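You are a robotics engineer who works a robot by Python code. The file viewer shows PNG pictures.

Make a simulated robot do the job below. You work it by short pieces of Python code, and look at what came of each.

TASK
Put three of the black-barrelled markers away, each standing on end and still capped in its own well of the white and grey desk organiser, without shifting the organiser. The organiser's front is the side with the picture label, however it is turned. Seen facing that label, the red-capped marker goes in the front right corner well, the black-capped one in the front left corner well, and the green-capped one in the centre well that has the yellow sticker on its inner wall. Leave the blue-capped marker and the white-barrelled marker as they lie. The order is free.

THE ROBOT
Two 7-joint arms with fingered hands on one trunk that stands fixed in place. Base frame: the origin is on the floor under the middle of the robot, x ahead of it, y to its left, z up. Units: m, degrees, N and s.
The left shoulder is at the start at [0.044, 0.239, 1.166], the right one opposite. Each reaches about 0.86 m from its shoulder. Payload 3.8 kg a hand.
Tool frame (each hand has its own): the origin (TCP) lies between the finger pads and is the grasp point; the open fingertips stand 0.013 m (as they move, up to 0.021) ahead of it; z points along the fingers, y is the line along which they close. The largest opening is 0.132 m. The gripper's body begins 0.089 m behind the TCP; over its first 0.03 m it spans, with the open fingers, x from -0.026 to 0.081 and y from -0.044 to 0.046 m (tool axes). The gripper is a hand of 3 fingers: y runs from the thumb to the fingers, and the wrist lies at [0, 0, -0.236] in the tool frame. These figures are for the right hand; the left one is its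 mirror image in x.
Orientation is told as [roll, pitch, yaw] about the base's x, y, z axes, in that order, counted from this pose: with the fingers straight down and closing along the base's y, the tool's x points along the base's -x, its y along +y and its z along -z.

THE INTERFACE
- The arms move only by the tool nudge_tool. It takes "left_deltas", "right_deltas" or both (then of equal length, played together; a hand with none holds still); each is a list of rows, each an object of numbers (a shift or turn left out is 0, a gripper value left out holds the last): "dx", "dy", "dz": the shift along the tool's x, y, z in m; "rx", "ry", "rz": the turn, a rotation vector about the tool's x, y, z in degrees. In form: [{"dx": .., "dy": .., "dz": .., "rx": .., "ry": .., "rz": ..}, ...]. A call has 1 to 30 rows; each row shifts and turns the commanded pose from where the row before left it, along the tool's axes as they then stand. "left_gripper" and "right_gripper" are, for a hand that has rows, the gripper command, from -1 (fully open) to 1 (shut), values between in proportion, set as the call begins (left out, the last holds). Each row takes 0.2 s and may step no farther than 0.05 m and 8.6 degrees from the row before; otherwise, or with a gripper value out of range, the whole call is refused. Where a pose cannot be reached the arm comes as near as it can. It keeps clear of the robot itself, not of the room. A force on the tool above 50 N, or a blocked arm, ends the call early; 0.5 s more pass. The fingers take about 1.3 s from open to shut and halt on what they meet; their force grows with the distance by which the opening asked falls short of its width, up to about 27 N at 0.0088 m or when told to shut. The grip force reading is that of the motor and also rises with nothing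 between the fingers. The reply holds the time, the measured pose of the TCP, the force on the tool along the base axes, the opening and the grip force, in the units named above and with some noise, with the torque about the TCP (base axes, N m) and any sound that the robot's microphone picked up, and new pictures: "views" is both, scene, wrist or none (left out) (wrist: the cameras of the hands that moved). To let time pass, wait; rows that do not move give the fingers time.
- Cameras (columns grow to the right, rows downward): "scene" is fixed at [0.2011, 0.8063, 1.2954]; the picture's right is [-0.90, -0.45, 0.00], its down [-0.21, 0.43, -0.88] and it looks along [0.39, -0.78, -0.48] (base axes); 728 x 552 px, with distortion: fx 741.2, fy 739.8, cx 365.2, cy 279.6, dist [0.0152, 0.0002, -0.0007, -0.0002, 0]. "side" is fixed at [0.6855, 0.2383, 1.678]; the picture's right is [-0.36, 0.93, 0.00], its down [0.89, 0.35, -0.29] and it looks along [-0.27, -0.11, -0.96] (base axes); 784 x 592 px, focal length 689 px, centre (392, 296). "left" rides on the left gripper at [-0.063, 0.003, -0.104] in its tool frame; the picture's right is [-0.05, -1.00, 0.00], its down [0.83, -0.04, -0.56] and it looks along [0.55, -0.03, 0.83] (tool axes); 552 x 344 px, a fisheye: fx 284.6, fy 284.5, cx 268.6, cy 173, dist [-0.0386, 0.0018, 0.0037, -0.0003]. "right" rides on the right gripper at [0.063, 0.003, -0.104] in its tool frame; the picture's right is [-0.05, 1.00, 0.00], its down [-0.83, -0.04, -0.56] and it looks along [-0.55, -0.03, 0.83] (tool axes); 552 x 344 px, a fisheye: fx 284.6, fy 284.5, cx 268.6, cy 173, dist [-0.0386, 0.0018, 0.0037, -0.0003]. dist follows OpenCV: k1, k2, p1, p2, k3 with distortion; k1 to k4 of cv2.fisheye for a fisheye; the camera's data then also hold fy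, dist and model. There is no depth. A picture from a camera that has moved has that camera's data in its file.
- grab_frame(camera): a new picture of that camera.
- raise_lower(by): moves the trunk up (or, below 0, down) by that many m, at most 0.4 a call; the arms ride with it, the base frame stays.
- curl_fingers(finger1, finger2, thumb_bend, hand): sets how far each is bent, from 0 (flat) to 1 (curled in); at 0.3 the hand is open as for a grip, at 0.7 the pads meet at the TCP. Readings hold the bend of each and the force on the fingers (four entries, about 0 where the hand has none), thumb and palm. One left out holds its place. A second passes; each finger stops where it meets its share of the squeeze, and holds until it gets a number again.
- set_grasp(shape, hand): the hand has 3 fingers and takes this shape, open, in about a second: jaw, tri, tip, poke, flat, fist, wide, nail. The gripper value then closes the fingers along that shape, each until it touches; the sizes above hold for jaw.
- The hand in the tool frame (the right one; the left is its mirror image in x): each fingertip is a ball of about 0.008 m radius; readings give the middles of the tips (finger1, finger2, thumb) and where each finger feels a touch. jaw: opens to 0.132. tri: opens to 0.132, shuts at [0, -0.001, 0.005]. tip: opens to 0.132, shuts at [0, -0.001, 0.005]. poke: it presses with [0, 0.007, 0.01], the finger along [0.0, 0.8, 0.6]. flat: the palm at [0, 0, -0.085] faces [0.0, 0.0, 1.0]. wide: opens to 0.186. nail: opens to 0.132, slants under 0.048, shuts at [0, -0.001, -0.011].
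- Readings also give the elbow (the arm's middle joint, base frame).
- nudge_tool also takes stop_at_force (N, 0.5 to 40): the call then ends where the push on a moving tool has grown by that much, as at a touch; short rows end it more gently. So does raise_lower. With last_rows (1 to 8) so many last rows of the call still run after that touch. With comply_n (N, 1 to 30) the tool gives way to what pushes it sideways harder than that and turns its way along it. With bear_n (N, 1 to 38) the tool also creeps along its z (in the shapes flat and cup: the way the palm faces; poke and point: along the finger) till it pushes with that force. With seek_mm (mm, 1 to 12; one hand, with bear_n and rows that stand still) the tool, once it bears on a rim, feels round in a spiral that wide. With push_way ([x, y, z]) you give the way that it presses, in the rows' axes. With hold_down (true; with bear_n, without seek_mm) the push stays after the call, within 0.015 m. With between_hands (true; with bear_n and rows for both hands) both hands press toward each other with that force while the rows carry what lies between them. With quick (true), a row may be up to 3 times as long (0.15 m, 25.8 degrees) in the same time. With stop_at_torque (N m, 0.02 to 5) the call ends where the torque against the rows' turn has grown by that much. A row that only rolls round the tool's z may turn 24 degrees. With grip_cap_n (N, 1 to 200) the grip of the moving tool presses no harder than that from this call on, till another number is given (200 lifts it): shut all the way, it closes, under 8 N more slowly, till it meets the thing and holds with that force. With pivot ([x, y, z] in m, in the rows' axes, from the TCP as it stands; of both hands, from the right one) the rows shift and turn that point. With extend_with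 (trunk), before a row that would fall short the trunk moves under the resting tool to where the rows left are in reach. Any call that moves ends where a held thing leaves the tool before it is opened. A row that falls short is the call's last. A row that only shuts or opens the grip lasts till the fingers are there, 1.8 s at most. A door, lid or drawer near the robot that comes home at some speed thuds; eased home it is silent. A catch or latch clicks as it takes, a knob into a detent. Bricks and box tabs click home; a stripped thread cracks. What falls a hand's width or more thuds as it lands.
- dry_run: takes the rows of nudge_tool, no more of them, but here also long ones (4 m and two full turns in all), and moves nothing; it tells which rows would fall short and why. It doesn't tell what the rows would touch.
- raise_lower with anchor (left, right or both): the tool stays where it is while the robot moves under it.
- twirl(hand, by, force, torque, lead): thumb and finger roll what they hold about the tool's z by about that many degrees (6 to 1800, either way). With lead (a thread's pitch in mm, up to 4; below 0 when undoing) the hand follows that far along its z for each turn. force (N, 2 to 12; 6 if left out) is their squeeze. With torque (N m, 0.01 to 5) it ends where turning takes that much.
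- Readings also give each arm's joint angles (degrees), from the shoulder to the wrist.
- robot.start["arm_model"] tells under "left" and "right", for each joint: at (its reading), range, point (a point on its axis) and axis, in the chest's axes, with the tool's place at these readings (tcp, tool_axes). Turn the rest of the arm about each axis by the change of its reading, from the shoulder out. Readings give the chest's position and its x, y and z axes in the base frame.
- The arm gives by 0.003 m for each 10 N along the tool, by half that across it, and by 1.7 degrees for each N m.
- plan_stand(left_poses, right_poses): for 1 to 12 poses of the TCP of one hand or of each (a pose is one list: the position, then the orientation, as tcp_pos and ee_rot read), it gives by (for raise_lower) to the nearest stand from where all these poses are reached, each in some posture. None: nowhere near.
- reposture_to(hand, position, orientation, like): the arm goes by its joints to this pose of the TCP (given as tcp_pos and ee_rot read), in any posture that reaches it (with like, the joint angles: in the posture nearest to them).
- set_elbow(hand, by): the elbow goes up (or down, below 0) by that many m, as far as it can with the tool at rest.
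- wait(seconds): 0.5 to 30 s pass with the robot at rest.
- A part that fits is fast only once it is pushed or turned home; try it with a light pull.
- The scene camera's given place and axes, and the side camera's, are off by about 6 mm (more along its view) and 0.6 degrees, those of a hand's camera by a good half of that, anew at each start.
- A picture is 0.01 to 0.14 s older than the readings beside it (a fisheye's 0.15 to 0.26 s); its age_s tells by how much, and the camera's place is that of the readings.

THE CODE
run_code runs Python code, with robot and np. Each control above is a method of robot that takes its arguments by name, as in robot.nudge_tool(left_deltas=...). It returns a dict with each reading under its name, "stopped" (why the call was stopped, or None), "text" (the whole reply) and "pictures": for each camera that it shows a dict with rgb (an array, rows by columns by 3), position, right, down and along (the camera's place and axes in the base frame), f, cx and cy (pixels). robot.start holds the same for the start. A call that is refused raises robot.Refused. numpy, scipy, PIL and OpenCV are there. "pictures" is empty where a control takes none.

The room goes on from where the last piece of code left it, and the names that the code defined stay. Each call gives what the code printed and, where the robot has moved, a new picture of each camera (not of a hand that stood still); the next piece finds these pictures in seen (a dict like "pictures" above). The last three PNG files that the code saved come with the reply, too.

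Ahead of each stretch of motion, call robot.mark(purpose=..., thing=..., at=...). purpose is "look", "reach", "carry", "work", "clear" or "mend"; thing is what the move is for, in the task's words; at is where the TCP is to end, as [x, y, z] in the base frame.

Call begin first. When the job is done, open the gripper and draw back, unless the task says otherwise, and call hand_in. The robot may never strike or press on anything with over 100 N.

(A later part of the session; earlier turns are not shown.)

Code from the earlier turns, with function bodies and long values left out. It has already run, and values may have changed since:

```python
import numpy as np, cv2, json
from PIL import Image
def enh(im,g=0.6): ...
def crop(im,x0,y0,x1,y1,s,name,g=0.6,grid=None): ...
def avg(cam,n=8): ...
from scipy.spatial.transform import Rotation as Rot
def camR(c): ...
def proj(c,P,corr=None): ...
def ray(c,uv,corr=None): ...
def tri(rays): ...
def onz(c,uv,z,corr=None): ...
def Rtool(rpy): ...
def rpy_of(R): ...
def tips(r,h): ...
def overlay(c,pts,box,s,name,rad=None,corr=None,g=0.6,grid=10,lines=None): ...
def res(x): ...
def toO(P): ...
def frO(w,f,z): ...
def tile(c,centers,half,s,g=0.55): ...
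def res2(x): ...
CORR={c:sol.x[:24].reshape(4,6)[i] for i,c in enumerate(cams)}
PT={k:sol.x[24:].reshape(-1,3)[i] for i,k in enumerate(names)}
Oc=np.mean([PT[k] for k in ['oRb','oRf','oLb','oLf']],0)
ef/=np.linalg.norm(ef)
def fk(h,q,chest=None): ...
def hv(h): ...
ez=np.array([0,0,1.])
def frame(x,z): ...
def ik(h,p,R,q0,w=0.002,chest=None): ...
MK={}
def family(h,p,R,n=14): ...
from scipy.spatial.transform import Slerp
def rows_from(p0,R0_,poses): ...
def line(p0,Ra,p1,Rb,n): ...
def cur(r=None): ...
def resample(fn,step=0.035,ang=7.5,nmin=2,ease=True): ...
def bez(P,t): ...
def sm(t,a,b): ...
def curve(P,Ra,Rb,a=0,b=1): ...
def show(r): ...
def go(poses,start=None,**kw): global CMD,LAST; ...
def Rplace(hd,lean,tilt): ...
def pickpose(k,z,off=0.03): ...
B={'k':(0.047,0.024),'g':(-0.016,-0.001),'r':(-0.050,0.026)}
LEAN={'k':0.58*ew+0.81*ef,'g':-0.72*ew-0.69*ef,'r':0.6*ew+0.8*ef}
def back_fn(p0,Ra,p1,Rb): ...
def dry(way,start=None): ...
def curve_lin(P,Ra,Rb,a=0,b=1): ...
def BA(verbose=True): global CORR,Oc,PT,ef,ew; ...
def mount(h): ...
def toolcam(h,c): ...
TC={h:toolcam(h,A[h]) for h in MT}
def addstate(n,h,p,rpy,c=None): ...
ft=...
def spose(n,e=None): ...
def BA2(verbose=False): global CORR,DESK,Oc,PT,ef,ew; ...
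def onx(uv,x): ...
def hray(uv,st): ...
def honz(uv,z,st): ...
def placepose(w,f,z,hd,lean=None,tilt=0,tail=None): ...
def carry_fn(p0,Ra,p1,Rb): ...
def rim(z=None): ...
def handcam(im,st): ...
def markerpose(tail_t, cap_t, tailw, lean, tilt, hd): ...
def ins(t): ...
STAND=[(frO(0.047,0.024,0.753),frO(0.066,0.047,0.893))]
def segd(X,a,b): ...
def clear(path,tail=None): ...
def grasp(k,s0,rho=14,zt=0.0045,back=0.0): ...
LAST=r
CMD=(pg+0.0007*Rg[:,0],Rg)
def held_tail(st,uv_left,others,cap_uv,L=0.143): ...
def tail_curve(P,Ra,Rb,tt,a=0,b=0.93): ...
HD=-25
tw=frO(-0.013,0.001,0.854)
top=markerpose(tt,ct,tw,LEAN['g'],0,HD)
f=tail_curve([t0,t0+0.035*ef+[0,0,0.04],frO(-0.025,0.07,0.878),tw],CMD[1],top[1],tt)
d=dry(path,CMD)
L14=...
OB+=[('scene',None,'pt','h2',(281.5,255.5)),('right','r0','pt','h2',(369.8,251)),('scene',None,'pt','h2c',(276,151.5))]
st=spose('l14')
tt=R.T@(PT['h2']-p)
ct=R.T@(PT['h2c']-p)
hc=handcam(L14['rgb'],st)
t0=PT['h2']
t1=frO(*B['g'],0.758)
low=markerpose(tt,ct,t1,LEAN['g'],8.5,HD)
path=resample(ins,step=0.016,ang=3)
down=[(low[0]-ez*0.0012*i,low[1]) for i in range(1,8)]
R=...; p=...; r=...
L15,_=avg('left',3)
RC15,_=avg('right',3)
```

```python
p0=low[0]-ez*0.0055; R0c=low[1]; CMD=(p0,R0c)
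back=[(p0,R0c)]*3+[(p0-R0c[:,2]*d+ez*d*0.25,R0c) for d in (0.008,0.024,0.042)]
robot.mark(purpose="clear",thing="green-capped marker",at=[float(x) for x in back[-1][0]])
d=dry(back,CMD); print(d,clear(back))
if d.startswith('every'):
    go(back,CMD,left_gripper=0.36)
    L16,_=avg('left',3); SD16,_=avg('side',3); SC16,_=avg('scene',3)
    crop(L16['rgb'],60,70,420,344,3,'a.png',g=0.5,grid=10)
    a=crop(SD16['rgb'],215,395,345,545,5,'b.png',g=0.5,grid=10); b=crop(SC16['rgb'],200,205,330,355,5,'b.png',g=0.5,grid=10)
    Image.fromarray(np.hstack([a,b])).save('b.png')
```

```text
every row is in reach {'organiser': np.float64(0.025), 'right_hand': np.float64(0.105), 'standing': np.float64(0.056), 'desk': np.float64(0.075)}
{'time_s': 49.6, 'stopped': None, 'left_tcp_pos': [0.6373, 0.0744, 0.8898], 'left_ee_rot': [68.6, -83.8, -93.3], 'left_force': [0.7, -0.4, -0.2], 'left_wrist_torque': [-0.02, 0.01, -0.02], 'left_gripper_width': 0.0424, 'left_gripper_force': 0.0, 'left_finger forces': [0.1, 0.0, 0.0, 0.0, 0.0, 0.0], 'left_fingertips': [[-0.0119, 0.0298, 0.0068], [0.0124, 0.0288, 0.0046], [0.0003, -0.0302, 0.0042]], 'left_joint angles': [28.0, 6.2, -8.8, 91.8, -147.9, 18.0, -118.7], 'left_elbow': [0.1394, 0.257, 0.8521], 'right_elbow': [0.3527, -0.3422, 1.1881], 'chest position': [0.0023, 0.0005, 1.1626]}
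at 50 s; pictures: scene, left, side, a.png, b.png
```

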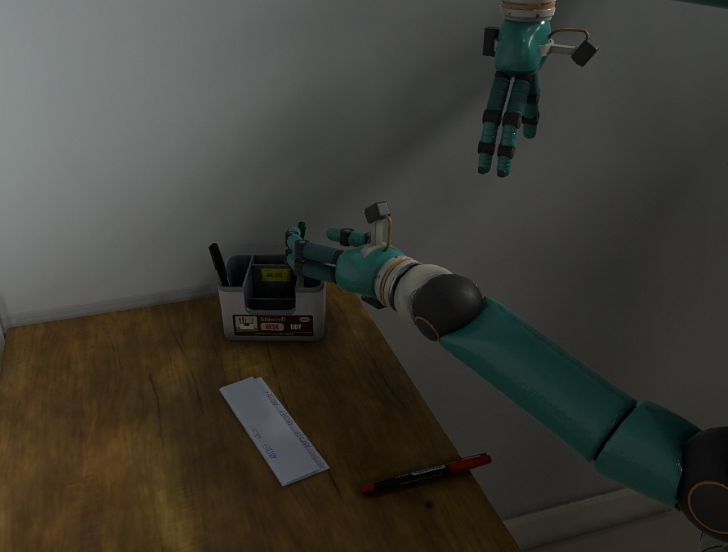

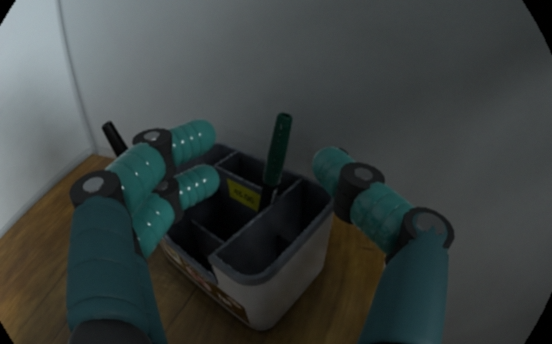

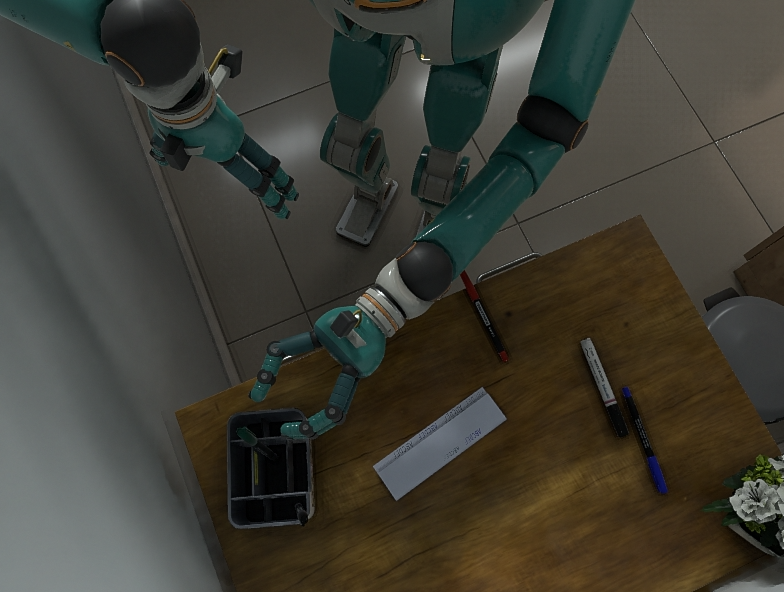

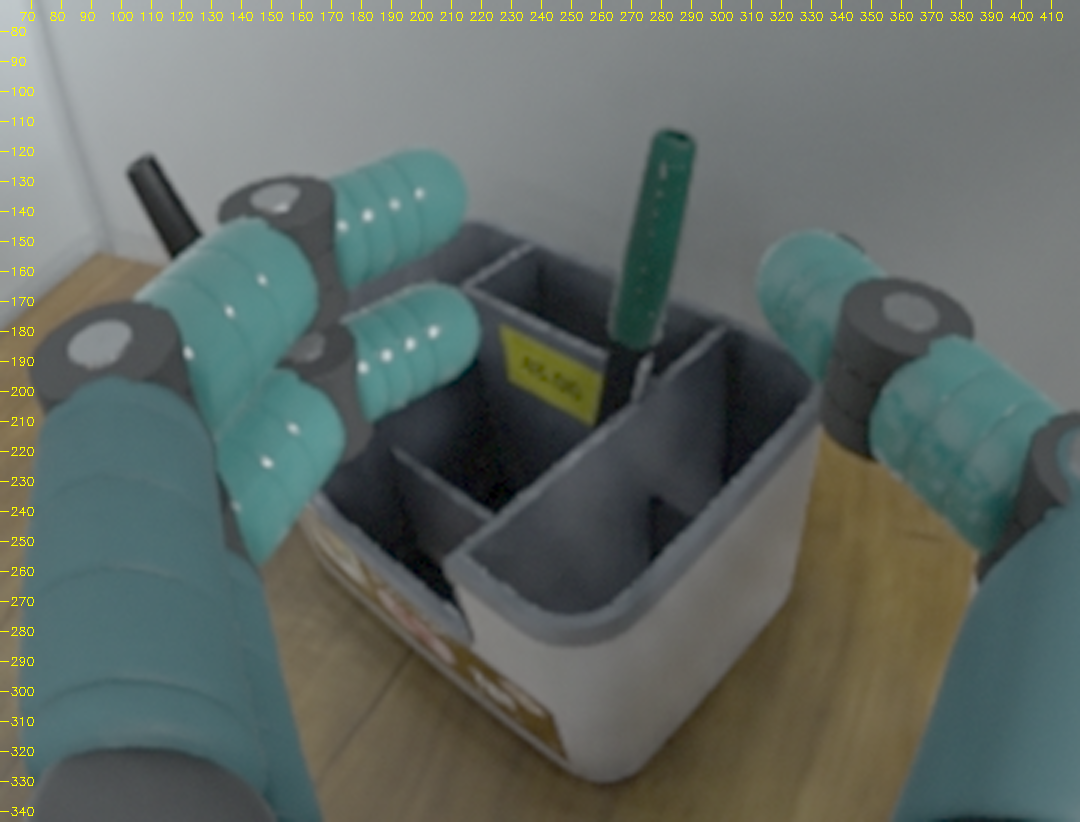

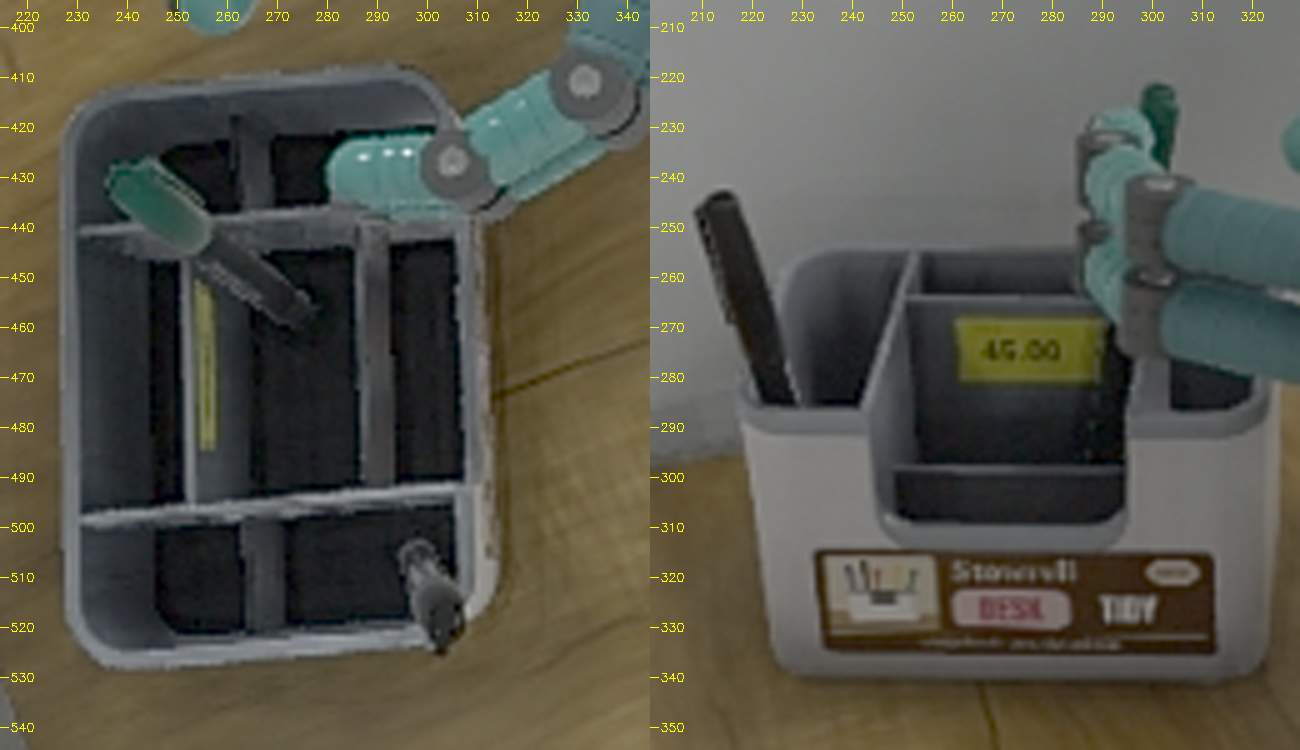

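```python
STAND.append((frO(-0.0155,0,0.753),frO(-0.038,-0.023,0.893)))
pp,Rg=grasp('r',0.016,back=0.026); pg,_=grasp('r',0.016)
p0,Ra=CMD
fn=curve_lin([p0,p0+[-0.07,0.04,0.01],pp+[0.03,0.0,0.075],pp],Ra,Rg,0.0,0.93)
path=resample(fn,step=0.03,ang=7.8); cl=clear(path); d=dry(path+[(pg,Rg)],CMD); print(len(path),cl,d)
if d.startswith('every') and cl['organiser']>0.02 and cl['right_hand']>0.025:
    robot.mark(purpose="reach",thing="red-capped marker",at=[float(x) for x in pg])
    go(path,CMD,left_gripper=0.68); print(CMD[0])
    L17,_=avg('left',5); SC17,_=avg('scene',3)
    crop(L17['rgb'],150,70,400,320,4,'a.png',g=0.5,grid=10)
    crop(L17['rgb'],0,70,552,344,2,'c.png',g=0.5,grid=20)
```

```text
18 {'organiser': np.float64(0.04), 'right_hand': np.float64(0.103), 'standing': np.float64(0.037), 'desk': np.float64(0.015)} every row is in reach
{'time_s': 53.6, 'stopped': None, 'left_tcp_pos': [0.361, 0.2314, 0.7877], 'left_ee_rot': [14.2, 0.3, -135.1], 'left_force': [0.5, 0.4, 0.1], 'left_wrist_torque': [0.01, 0.0, 0.0], 'left_gripper_width': 0.0215, 'left_gripper_force': 0.0, 'left_finger forces': [0.0, 0.0, 0.0, 0.0, 0.0, 0.1], 'left_fingertips': [[-0.0127, 0.0194, 0.0053], [0.0118, 0.0179, 0.0059], [-0.0001, -0.0183, 0.0038]], 'left_joint angles': [36.2, 69.2, -43.5, 129.3, -122.0, 73.0, -162.5], 'left_elbow': [0.1553, 0.5182, 1.0506], 'right_elbow': [0.3527, -0.3422, 1.1881], 'chest position': [0.0025, 0.0005, 1.1622]}
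[0.35850256 0.22912936 0.78574641]
at 54 s; pictures: scene, left, side, a.png, c.png
```

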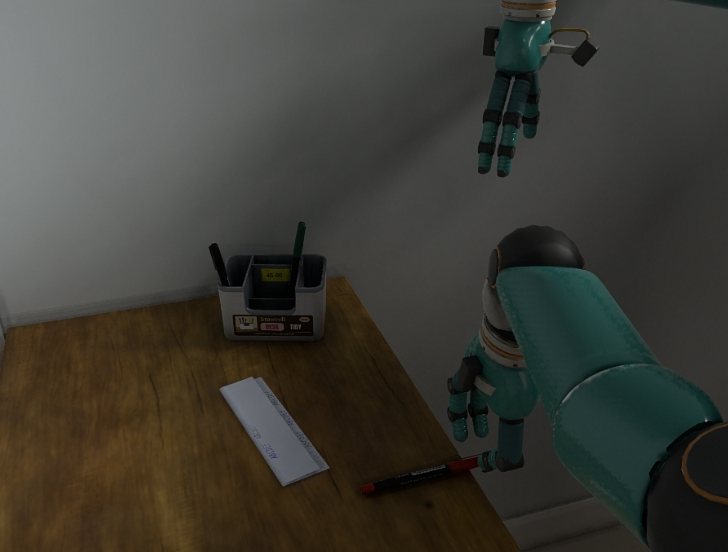

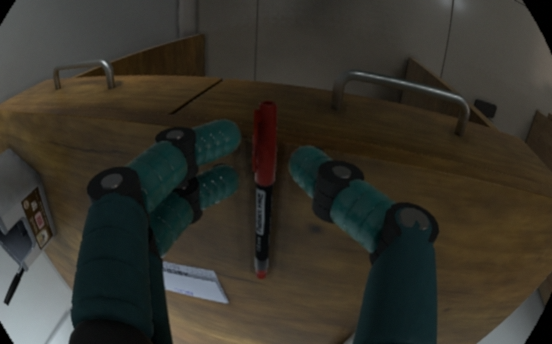

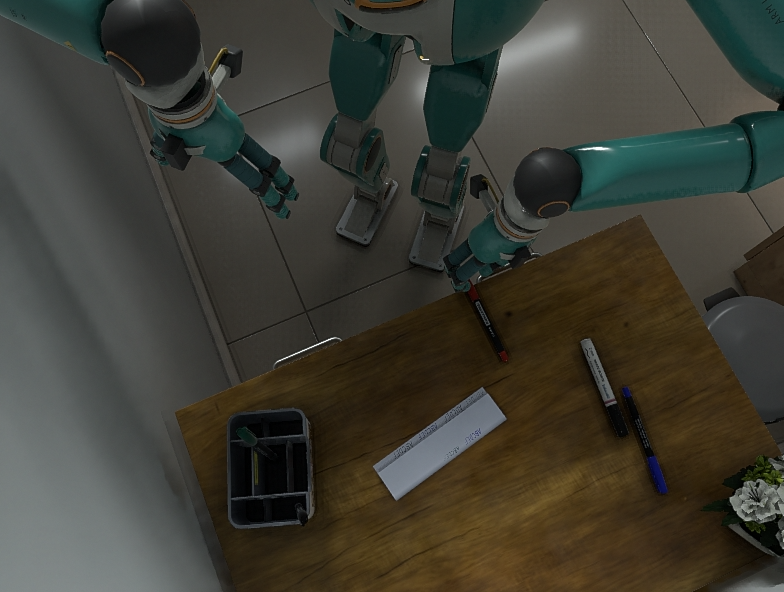

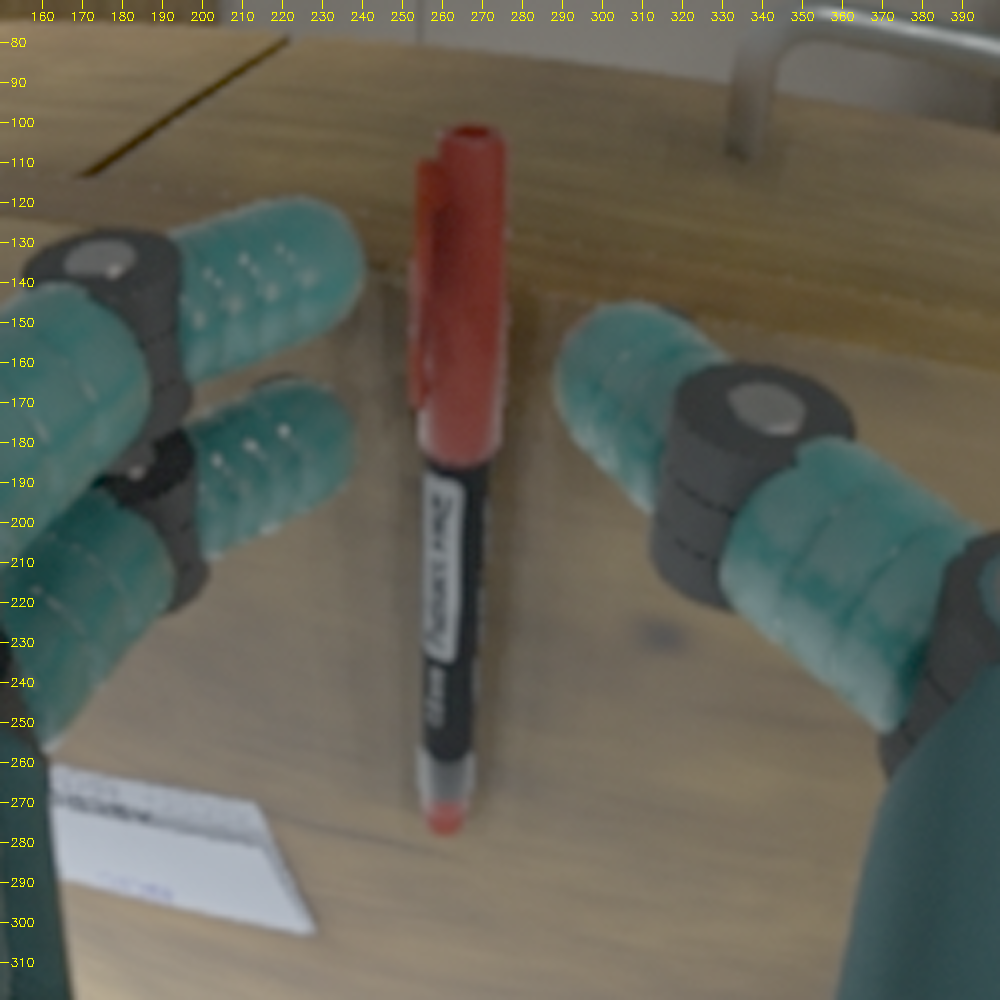

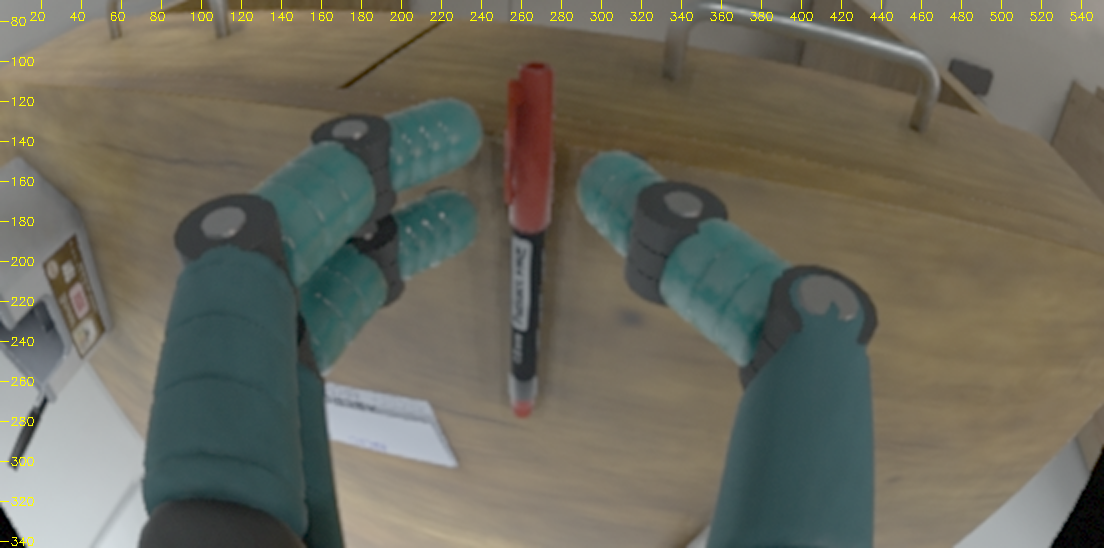

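```python
addstate('l17','left',LAST['left_tcp_pos'],LAST['left_ee_rot'],L17); ft['l17']=np.array(LAST['left_fingertips'])
for k,uv in dict(rcap=(267.6,102),rtail=(260.5,275.5),p1=(213,269.8),p2=(228.3,302.8),knot=(315,228)).items(): OB.append(('left','l17','pt',k,uv))
BA2()
st=spose('l17'); p,R=st; print('true-cmd',(p-CMD[0]).round(4))
for k in ['rcap','rtail']: print(k,(R.T@(PT[k]-p)).round(4))
for uv in [(246,137.3),(284,143),(370,157.3),(160,125.5)]: e=honz(uv,DESK,st); print('edge',(R.T@(e-p)).round(4),'overhang',((e-MK['r']['cap'])@MK['r']['u']).round(4))
print(dry([grasp('r',0.017)],st))
```

```text
l0 true-read [ 0.4  0.6 -1.1] [0.09 0.29 0.02] cam-read [ 1.6  1.2 -1.8]
r0 true-read [-0.4 -0.6 -0.8] [-0.03 -0.07  0.09] cam-read [-0.7  0.1 -1.3]
l1 true-read [-0.2  0.5  0.2] [ 0. -0. -0.] cam-read [ 0.2 -0.3 -0.7]
l3 true-read [ 0.3 -0.4 -0.9] [-0.09  0.12 -0.03] cam-read [ 2.4 -0.   1. ]
l4 true-read [1.  0.4 0.3] [-0.01 -0.03 -0.01] cam-read [ 0.9 -0.3  0.1]
l8 true-read [ 1.1 -0.3  0.5] [-0.05 -0.04 -0.  ] cam-read [1.2 0.4 0.8]
l10 true-read [ 0.7 -0.4  0.3] [-0.03 -0.03 -0.07] cam-read [ 1.3 -1.3  0.1]
l14 true-read [ 0.  -0.   0.3] [ 0.01 -0.   -0.03] cam-read [ 0.4 -0.1  0.1]
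l17 true-read [-0.4 -0.2 -1. ] [-0.    0.01  0.02] cam-read [-0.4 -1.5 -1.8]
side [ 0.2 -3.2 -8.6] [0.15 0.12 0.18]
scene [-0.2 -3.7  8.8] [0.11 0.15 0.24]
right [-0.5  2.4  2.2] [ 0.29 -0.06 -0.11]
left [ 1.8 -3.1 -1.4] [-0.06  0.11 -0.33]
Oc [0.6997 0.0816 0.8325] desk 0.7502
k [0.4031 0.1459 0.7559] [0.5047 0.2452 0.7553] 0.1421 44.4
r [0.3522 0.2128 0.7562] [0.4529 0.314  0.7553] 0.1427 45.1
g [0.5286 0.0366 0.7556] [0.6304 0.1375 0.7551] 0.1433 44.7
true-cmd [0.0021 0.0021 0.0009]
rcap [-0.0191 -0.0006  0.0312]
rtail [ 0.1236 -0.0015  0.0326]
edge [0.0058 0.0105 0.0403] overhang 0.0249
edge [ 0.0057 -0.0108  0.0349] overhang 0.0248
edge [ 0.0052 -0.0573  0.0231] overhang 0.0245
edge [0.0059 0.067  0.0546] overhang 0.0247
every row is in reach
at 54 s; pictures: scene, side
```

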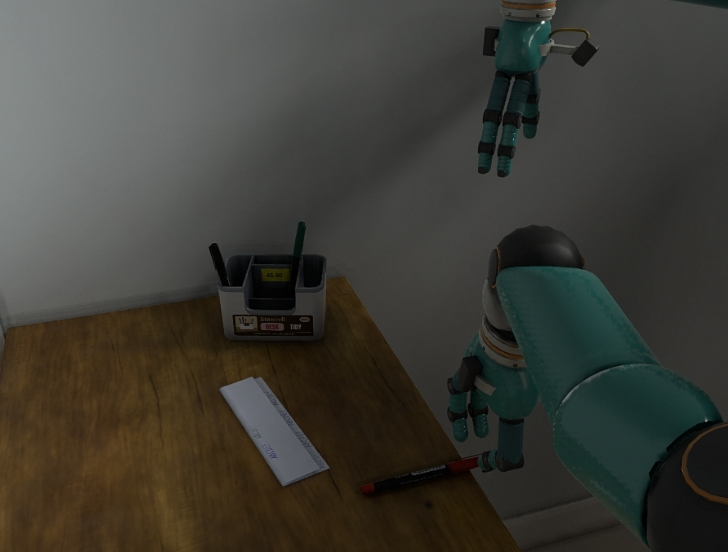

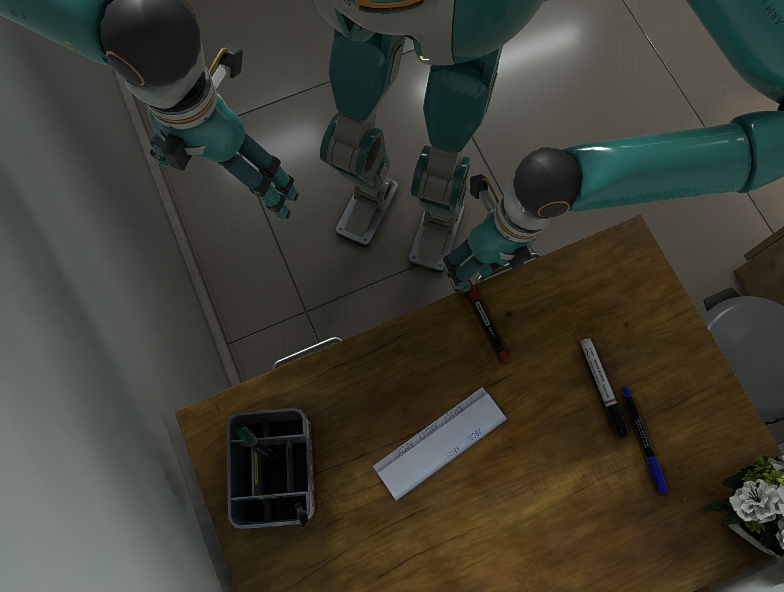

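```python
MK['r']['cap']=MK['r']['cap'].copy(); MK['r']['cap'][2]=0.7558
pg,Rg=grasp('r',0.017)
path=[grasp('r',0.017,back=b) for b in (0.02,0.011,0.005,0.002,0.0)]
r=go(path,st,stop_at_force=3); print(CMD[0])
L18,_=avg('left',4); SC18,_=avg('scene',3)
pts=[Rg.T@(PT[k]-pg) for k in ['rcap','rtail']]; print(np.round(pts,4))
c=dict(TC['left']); c['rgb']=L18['rgb']
overlay(c,pts+[np.array(t) for t in r['left_fingertips']],(170,100,380,330),4,'a.png',corr=CORR['left'],g=0.5)
crop(SC18['rgb'],430,410,530,500,8,'b.png',g=0.45,grid=10)
```

```text
{'time_s': 55.2, 'stopped': None, 'left_tcp_pos': [0.3611, 0.2238, 0.7592], 'left_ee_rot': [14.1, -0.2, -135.2], 'left_force': [-0.7, -0.4, -0.3], 'left_wrist_torque': [-0.03, 0.03, -0.03], 'left_gripper_width': 0.0215, 'left_gripper_force': 0.0, 'left_finger forces': [0.0, 0.0, 0.1, 0.0, 0.0, 0.0], 'left_fingertips': [[-0.0127, 0.0194, 0.0053], [0.0118, 0.0179, 0.0059], [-0.0001, -0.0183, 0.0038]], 'left_joint angles': [35.6, 66.1, -46.0, 126.0, -125.0, 71.6, -163.2], 'left_elbow': [0.1568, 0.5121, 1.0287], 'right_elbow': [0.352, -0.3427, 1.1885], 'chest position': [0.0027, 0.0003, 1.1631]}
[0.36374925 0.22532398 0.76028729]
[[-0.017  -0.0004  0.0041]
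 [ 0.1257 -0.0006  0.005 ]]
at 55 s; pictures: scene, left, side, a.png, b.png
```

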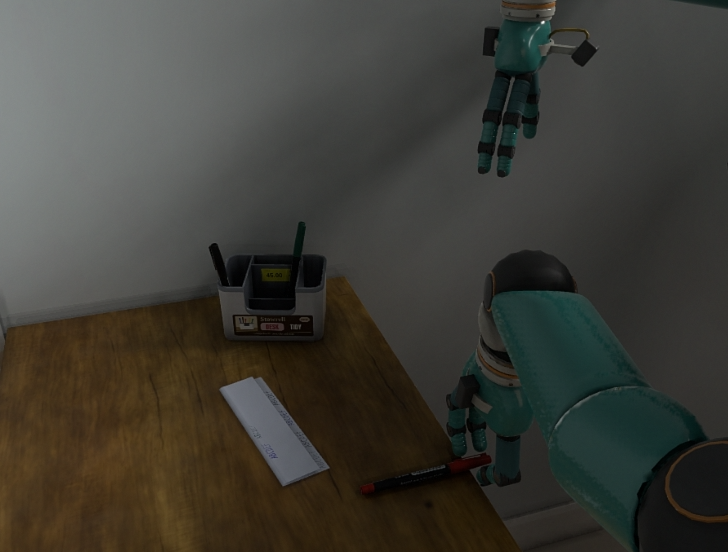

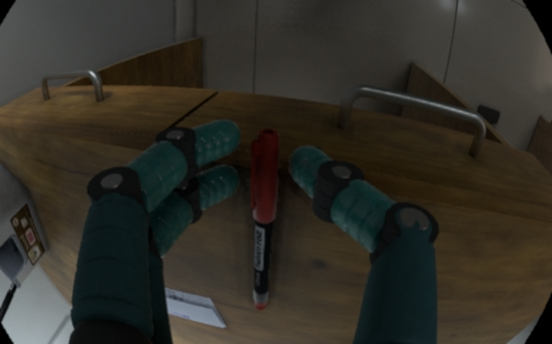

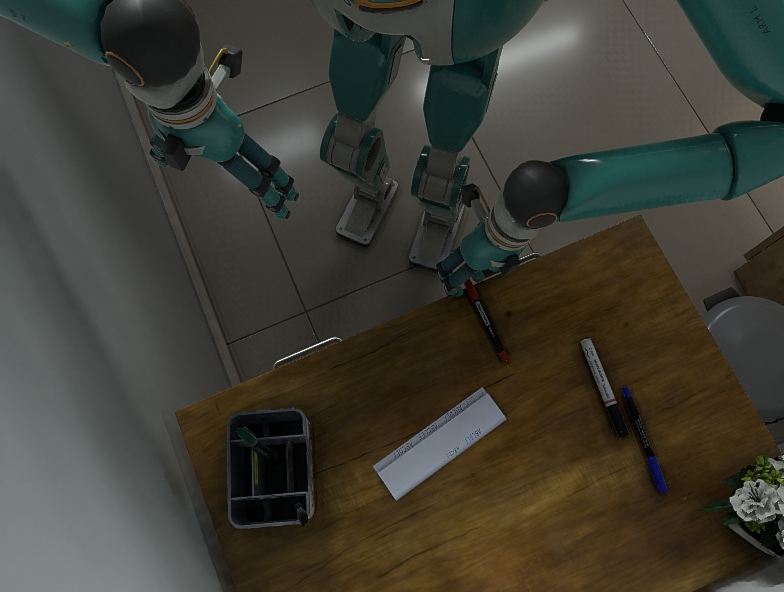

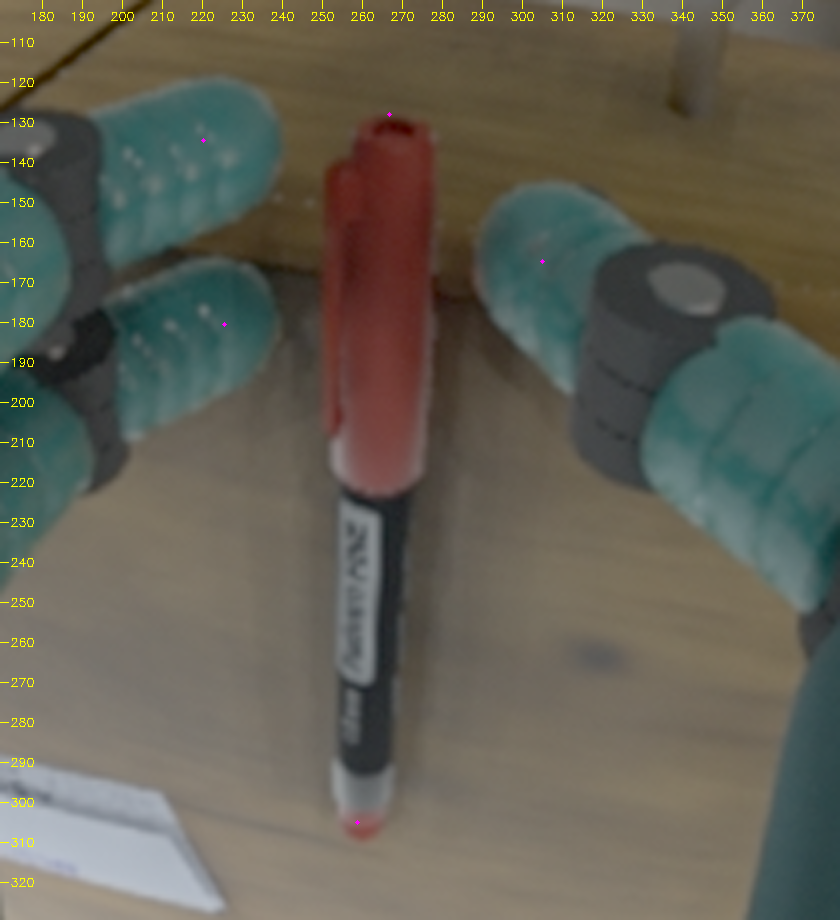

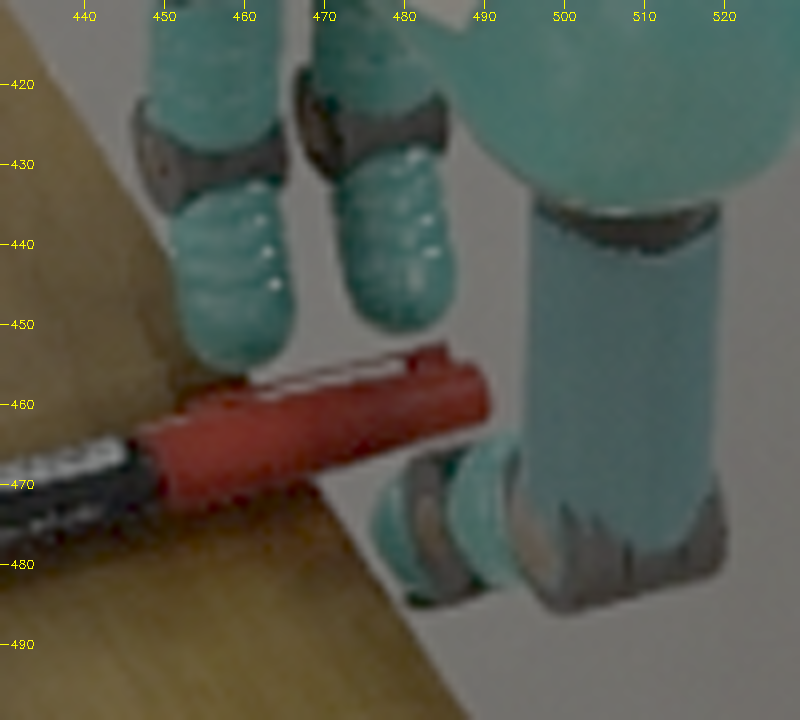

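```python
r=robot.nudge_tool(left_deltas=[dict(dx=0.0012),dict(dz=0.0),dict(dz=0.0)],left_gripper=1.0,grip_cap_n=12); LAST=r; show(r); print(r.get('left_touch'))
CMD=(pg+0.0012*Rg[:,0]-0.001*MK['r']['u'],Rg)
L19,_=avg('left',3)
crop(L19['rgb'],170,100,380,330,4,'a.png',g=0.5,grid=10)
```

```text
{'time_s': 56.3, 'stopped': None, 'left_tcp_pos': [0.3647, 0.2253, 0.7614], 'left_ee_rot': [14.0, -0.1, -134.6], 'left_force': [0.1, -0.9, 2.4], 'left_wrist_torque': [-0.05, -0.03, -0.01], 'left_gripper_width': 0.0076, 'left_gripper_force': 11.9, 'left_finger forces': [2.4, 4.6, 0.1, 0.1, 4.6, 0.0], 'left_fingertips': [[-0.0122, 0.0094, 0.005], [0.0119, 0.0123, 0.0049], [0.0003, -0.0128, 0.0043]], 'left_joint angles': [35.2, 65.3, -45.0, 125.7, -125.3, 72.8, -163.3], 'left_elbow': [0.1563, 0.511, 1.0272], 'right_elbow': [0.354, -0.3397, 1.1886], 'chest position': [0.0021, -0.0006, 1.1642]}
[[-0.0109, 0.004, 0.0041], [0.0121, 0.009, 0.0113], [0.0002, -0.0061, 0.0044]]
at 56 s; pictures: scene, left, side, a.png
```

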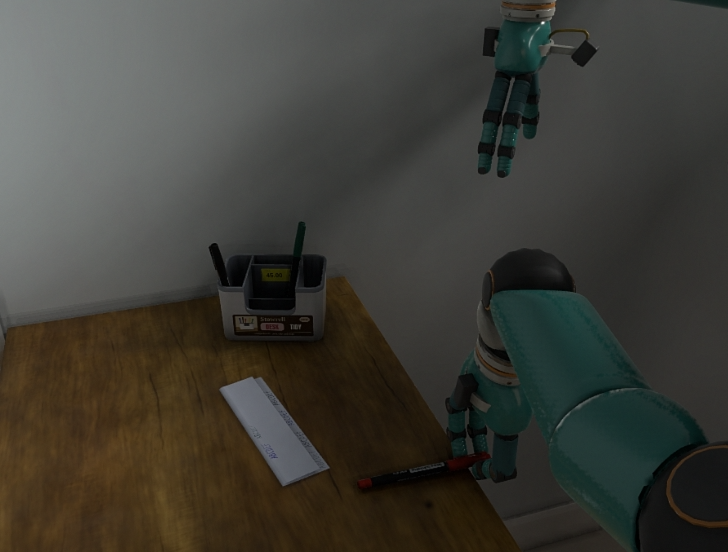

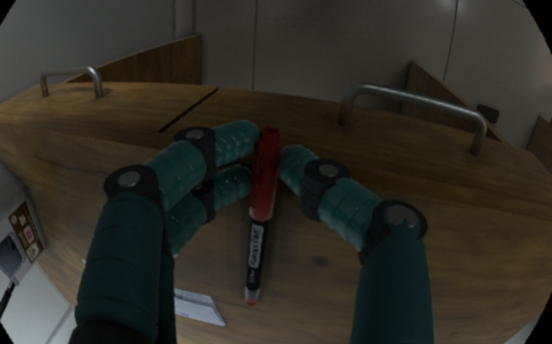

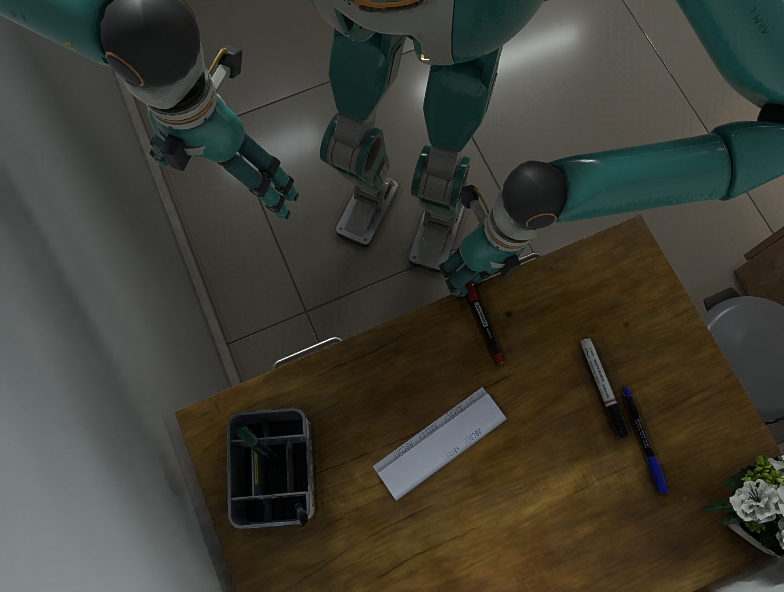

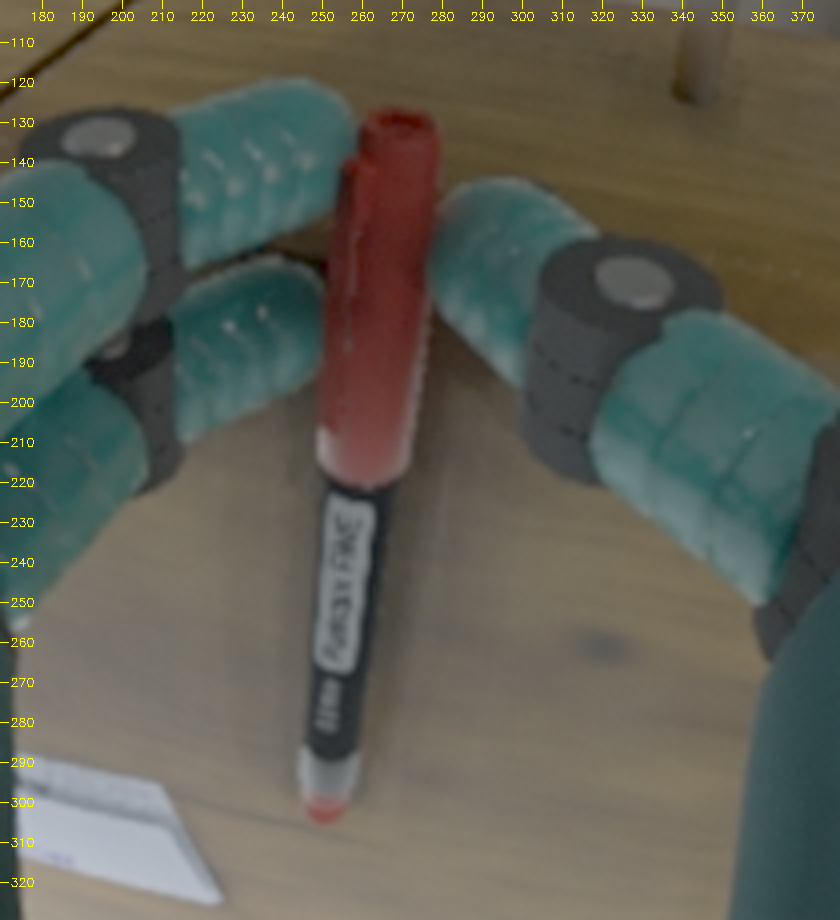

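```python
r=robot.wait(seconds=0.5); LAST=r; show(r); print(r.get('left_touch'))
L19,_=avg('left',3)
crop(L19['rgb'],170,100,380,330,4,'a.png',g=0.5,grid=10)
```

```text
{'time_s': 56.9, 'stopped': None, 'left_tcp_pos': [0.3648, 0.2254, 0.7614], 'left_ee_rot': [14.0, -0.1, -134.6], 'left_force': [0.4, -1.5, 2.0], 'left_wrist_torque': [0.02, -0.04, -0.02], 'left_gripper_width': 0.0068, 'left_gripper_force': 11.6, 'left_finger forces': [5.3, 7.4, 0.0, 0.0, 10.0, 0.1], 'left_fingertips': [[-0.0122, 0.0094, 0.005], [0.0119, 0.0123, 0.0049], [-0.0003, -0.0105, 0.0032]], 'left_joint angles': [35.2, 65.3, -45.0, 125.7, -125.3, 72.8, -163.3], 'left_elbow': [0.1563, 0.511, 1.0272], 'right_elbow': [0.354, -0.3397, 1.1886], 'chest position': [0.002, -0.0006, 1.1642]}
[[-0.0105, 0.0052, 0.003], [0.0121, 0.0081, 0.0095], [0.0003, -0.0046, 0.0041]]
at 57 s; pictures: scene, side, a.png
```

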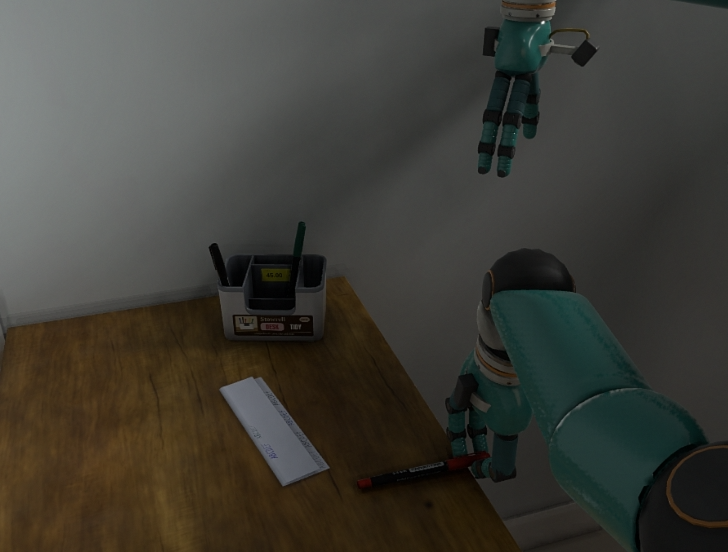

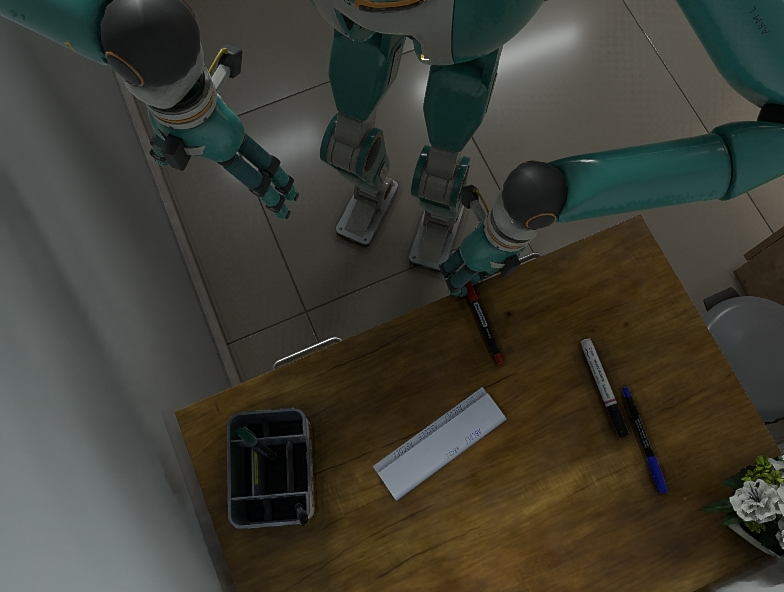

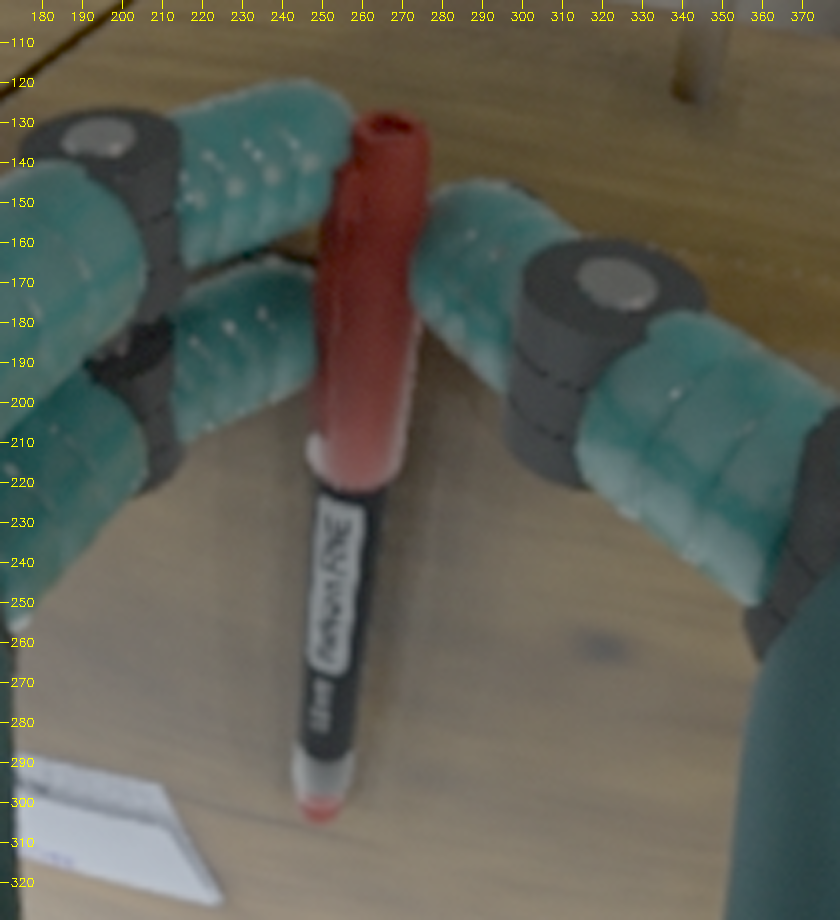

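```python
robot.mark(purpose="carry",thing="red-capped marker",at=[float(x) for x in frO(*B['r'],0.88)])
p0,Ra=CMD
path=[(p0+ez*z+MK['r']['u']*s,Ra) for z,s in ((0.005,0),(0.014,0.001),(0.026,0.005),(0.036,0.011))]
print(dry(path,CMD))
go(path,CMD); print(CMD[0],LAST.get('left_touch'))
L20,_=avg('left',4); SC20,_=avg('scene',3); SD20,_=avg('side',3)
a=crop(L19['rgb'],210,100,320,320,4,'a.png',g=0.5,grid=10); b=crop(L20['rgb'],210,100,320,320,4,'a.png',g=0.5,grid=10)
Image.fromarray(np.hstack([a,b])).save('a.png')
a=crop(SC20['rgb'],335,405,475,495,6,'b.png',g=0.5,grid=10); b=crop(SD20['rgb'],430,300,570,390,6,'b.png',g=0.5,grid=10)
Image.fromarray(np.vstack([a,b])).save('b.png')
```

```text
every row is in reach
{'time_s': 58.0, 'stopped': None, 'left_tcp_pos': [0.3712, 0.2324, 0.7976], 'left_ee_rot': [13.8, 0.0, -134.7], 'left_force': [-0.1, -0.2, 0.2], 'left_wrist_torque': [-0.01, 0.0, -0.01], 'left_gripper_width': 0.0067, 'left_gripper_force': 12.2, 'left_finger forces': [5.2, 5.5, 0.0, 0.0, 10.8, 0.0], 'left_fingertips': [[-0.0122, 0.0094, 0.005], [0.0119, 0.0123, 0.0049], [0.0002, -0.0108, 0.0041]], 'left_joint angles': [37.9, 68.8, -42.1, 127.7, -119.0, 74.9, -163.6], 'left_elbow': [0.1674, 0.519, 1.0518], 'right_elbow': [0.354, -0.3397, 1.1886], 'chest position': [0.0021, -0.0004, 1.1642]}
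[0.37164989 0.23326249 0.79628729] [[-0.0111, 0.0041, 0.0041], [0.0126, 0.0061, 0.0048], [0.0001, -0.0046, 0.0038]]
at 58 s; pictures: scene, left, side, a.png, b.png
```

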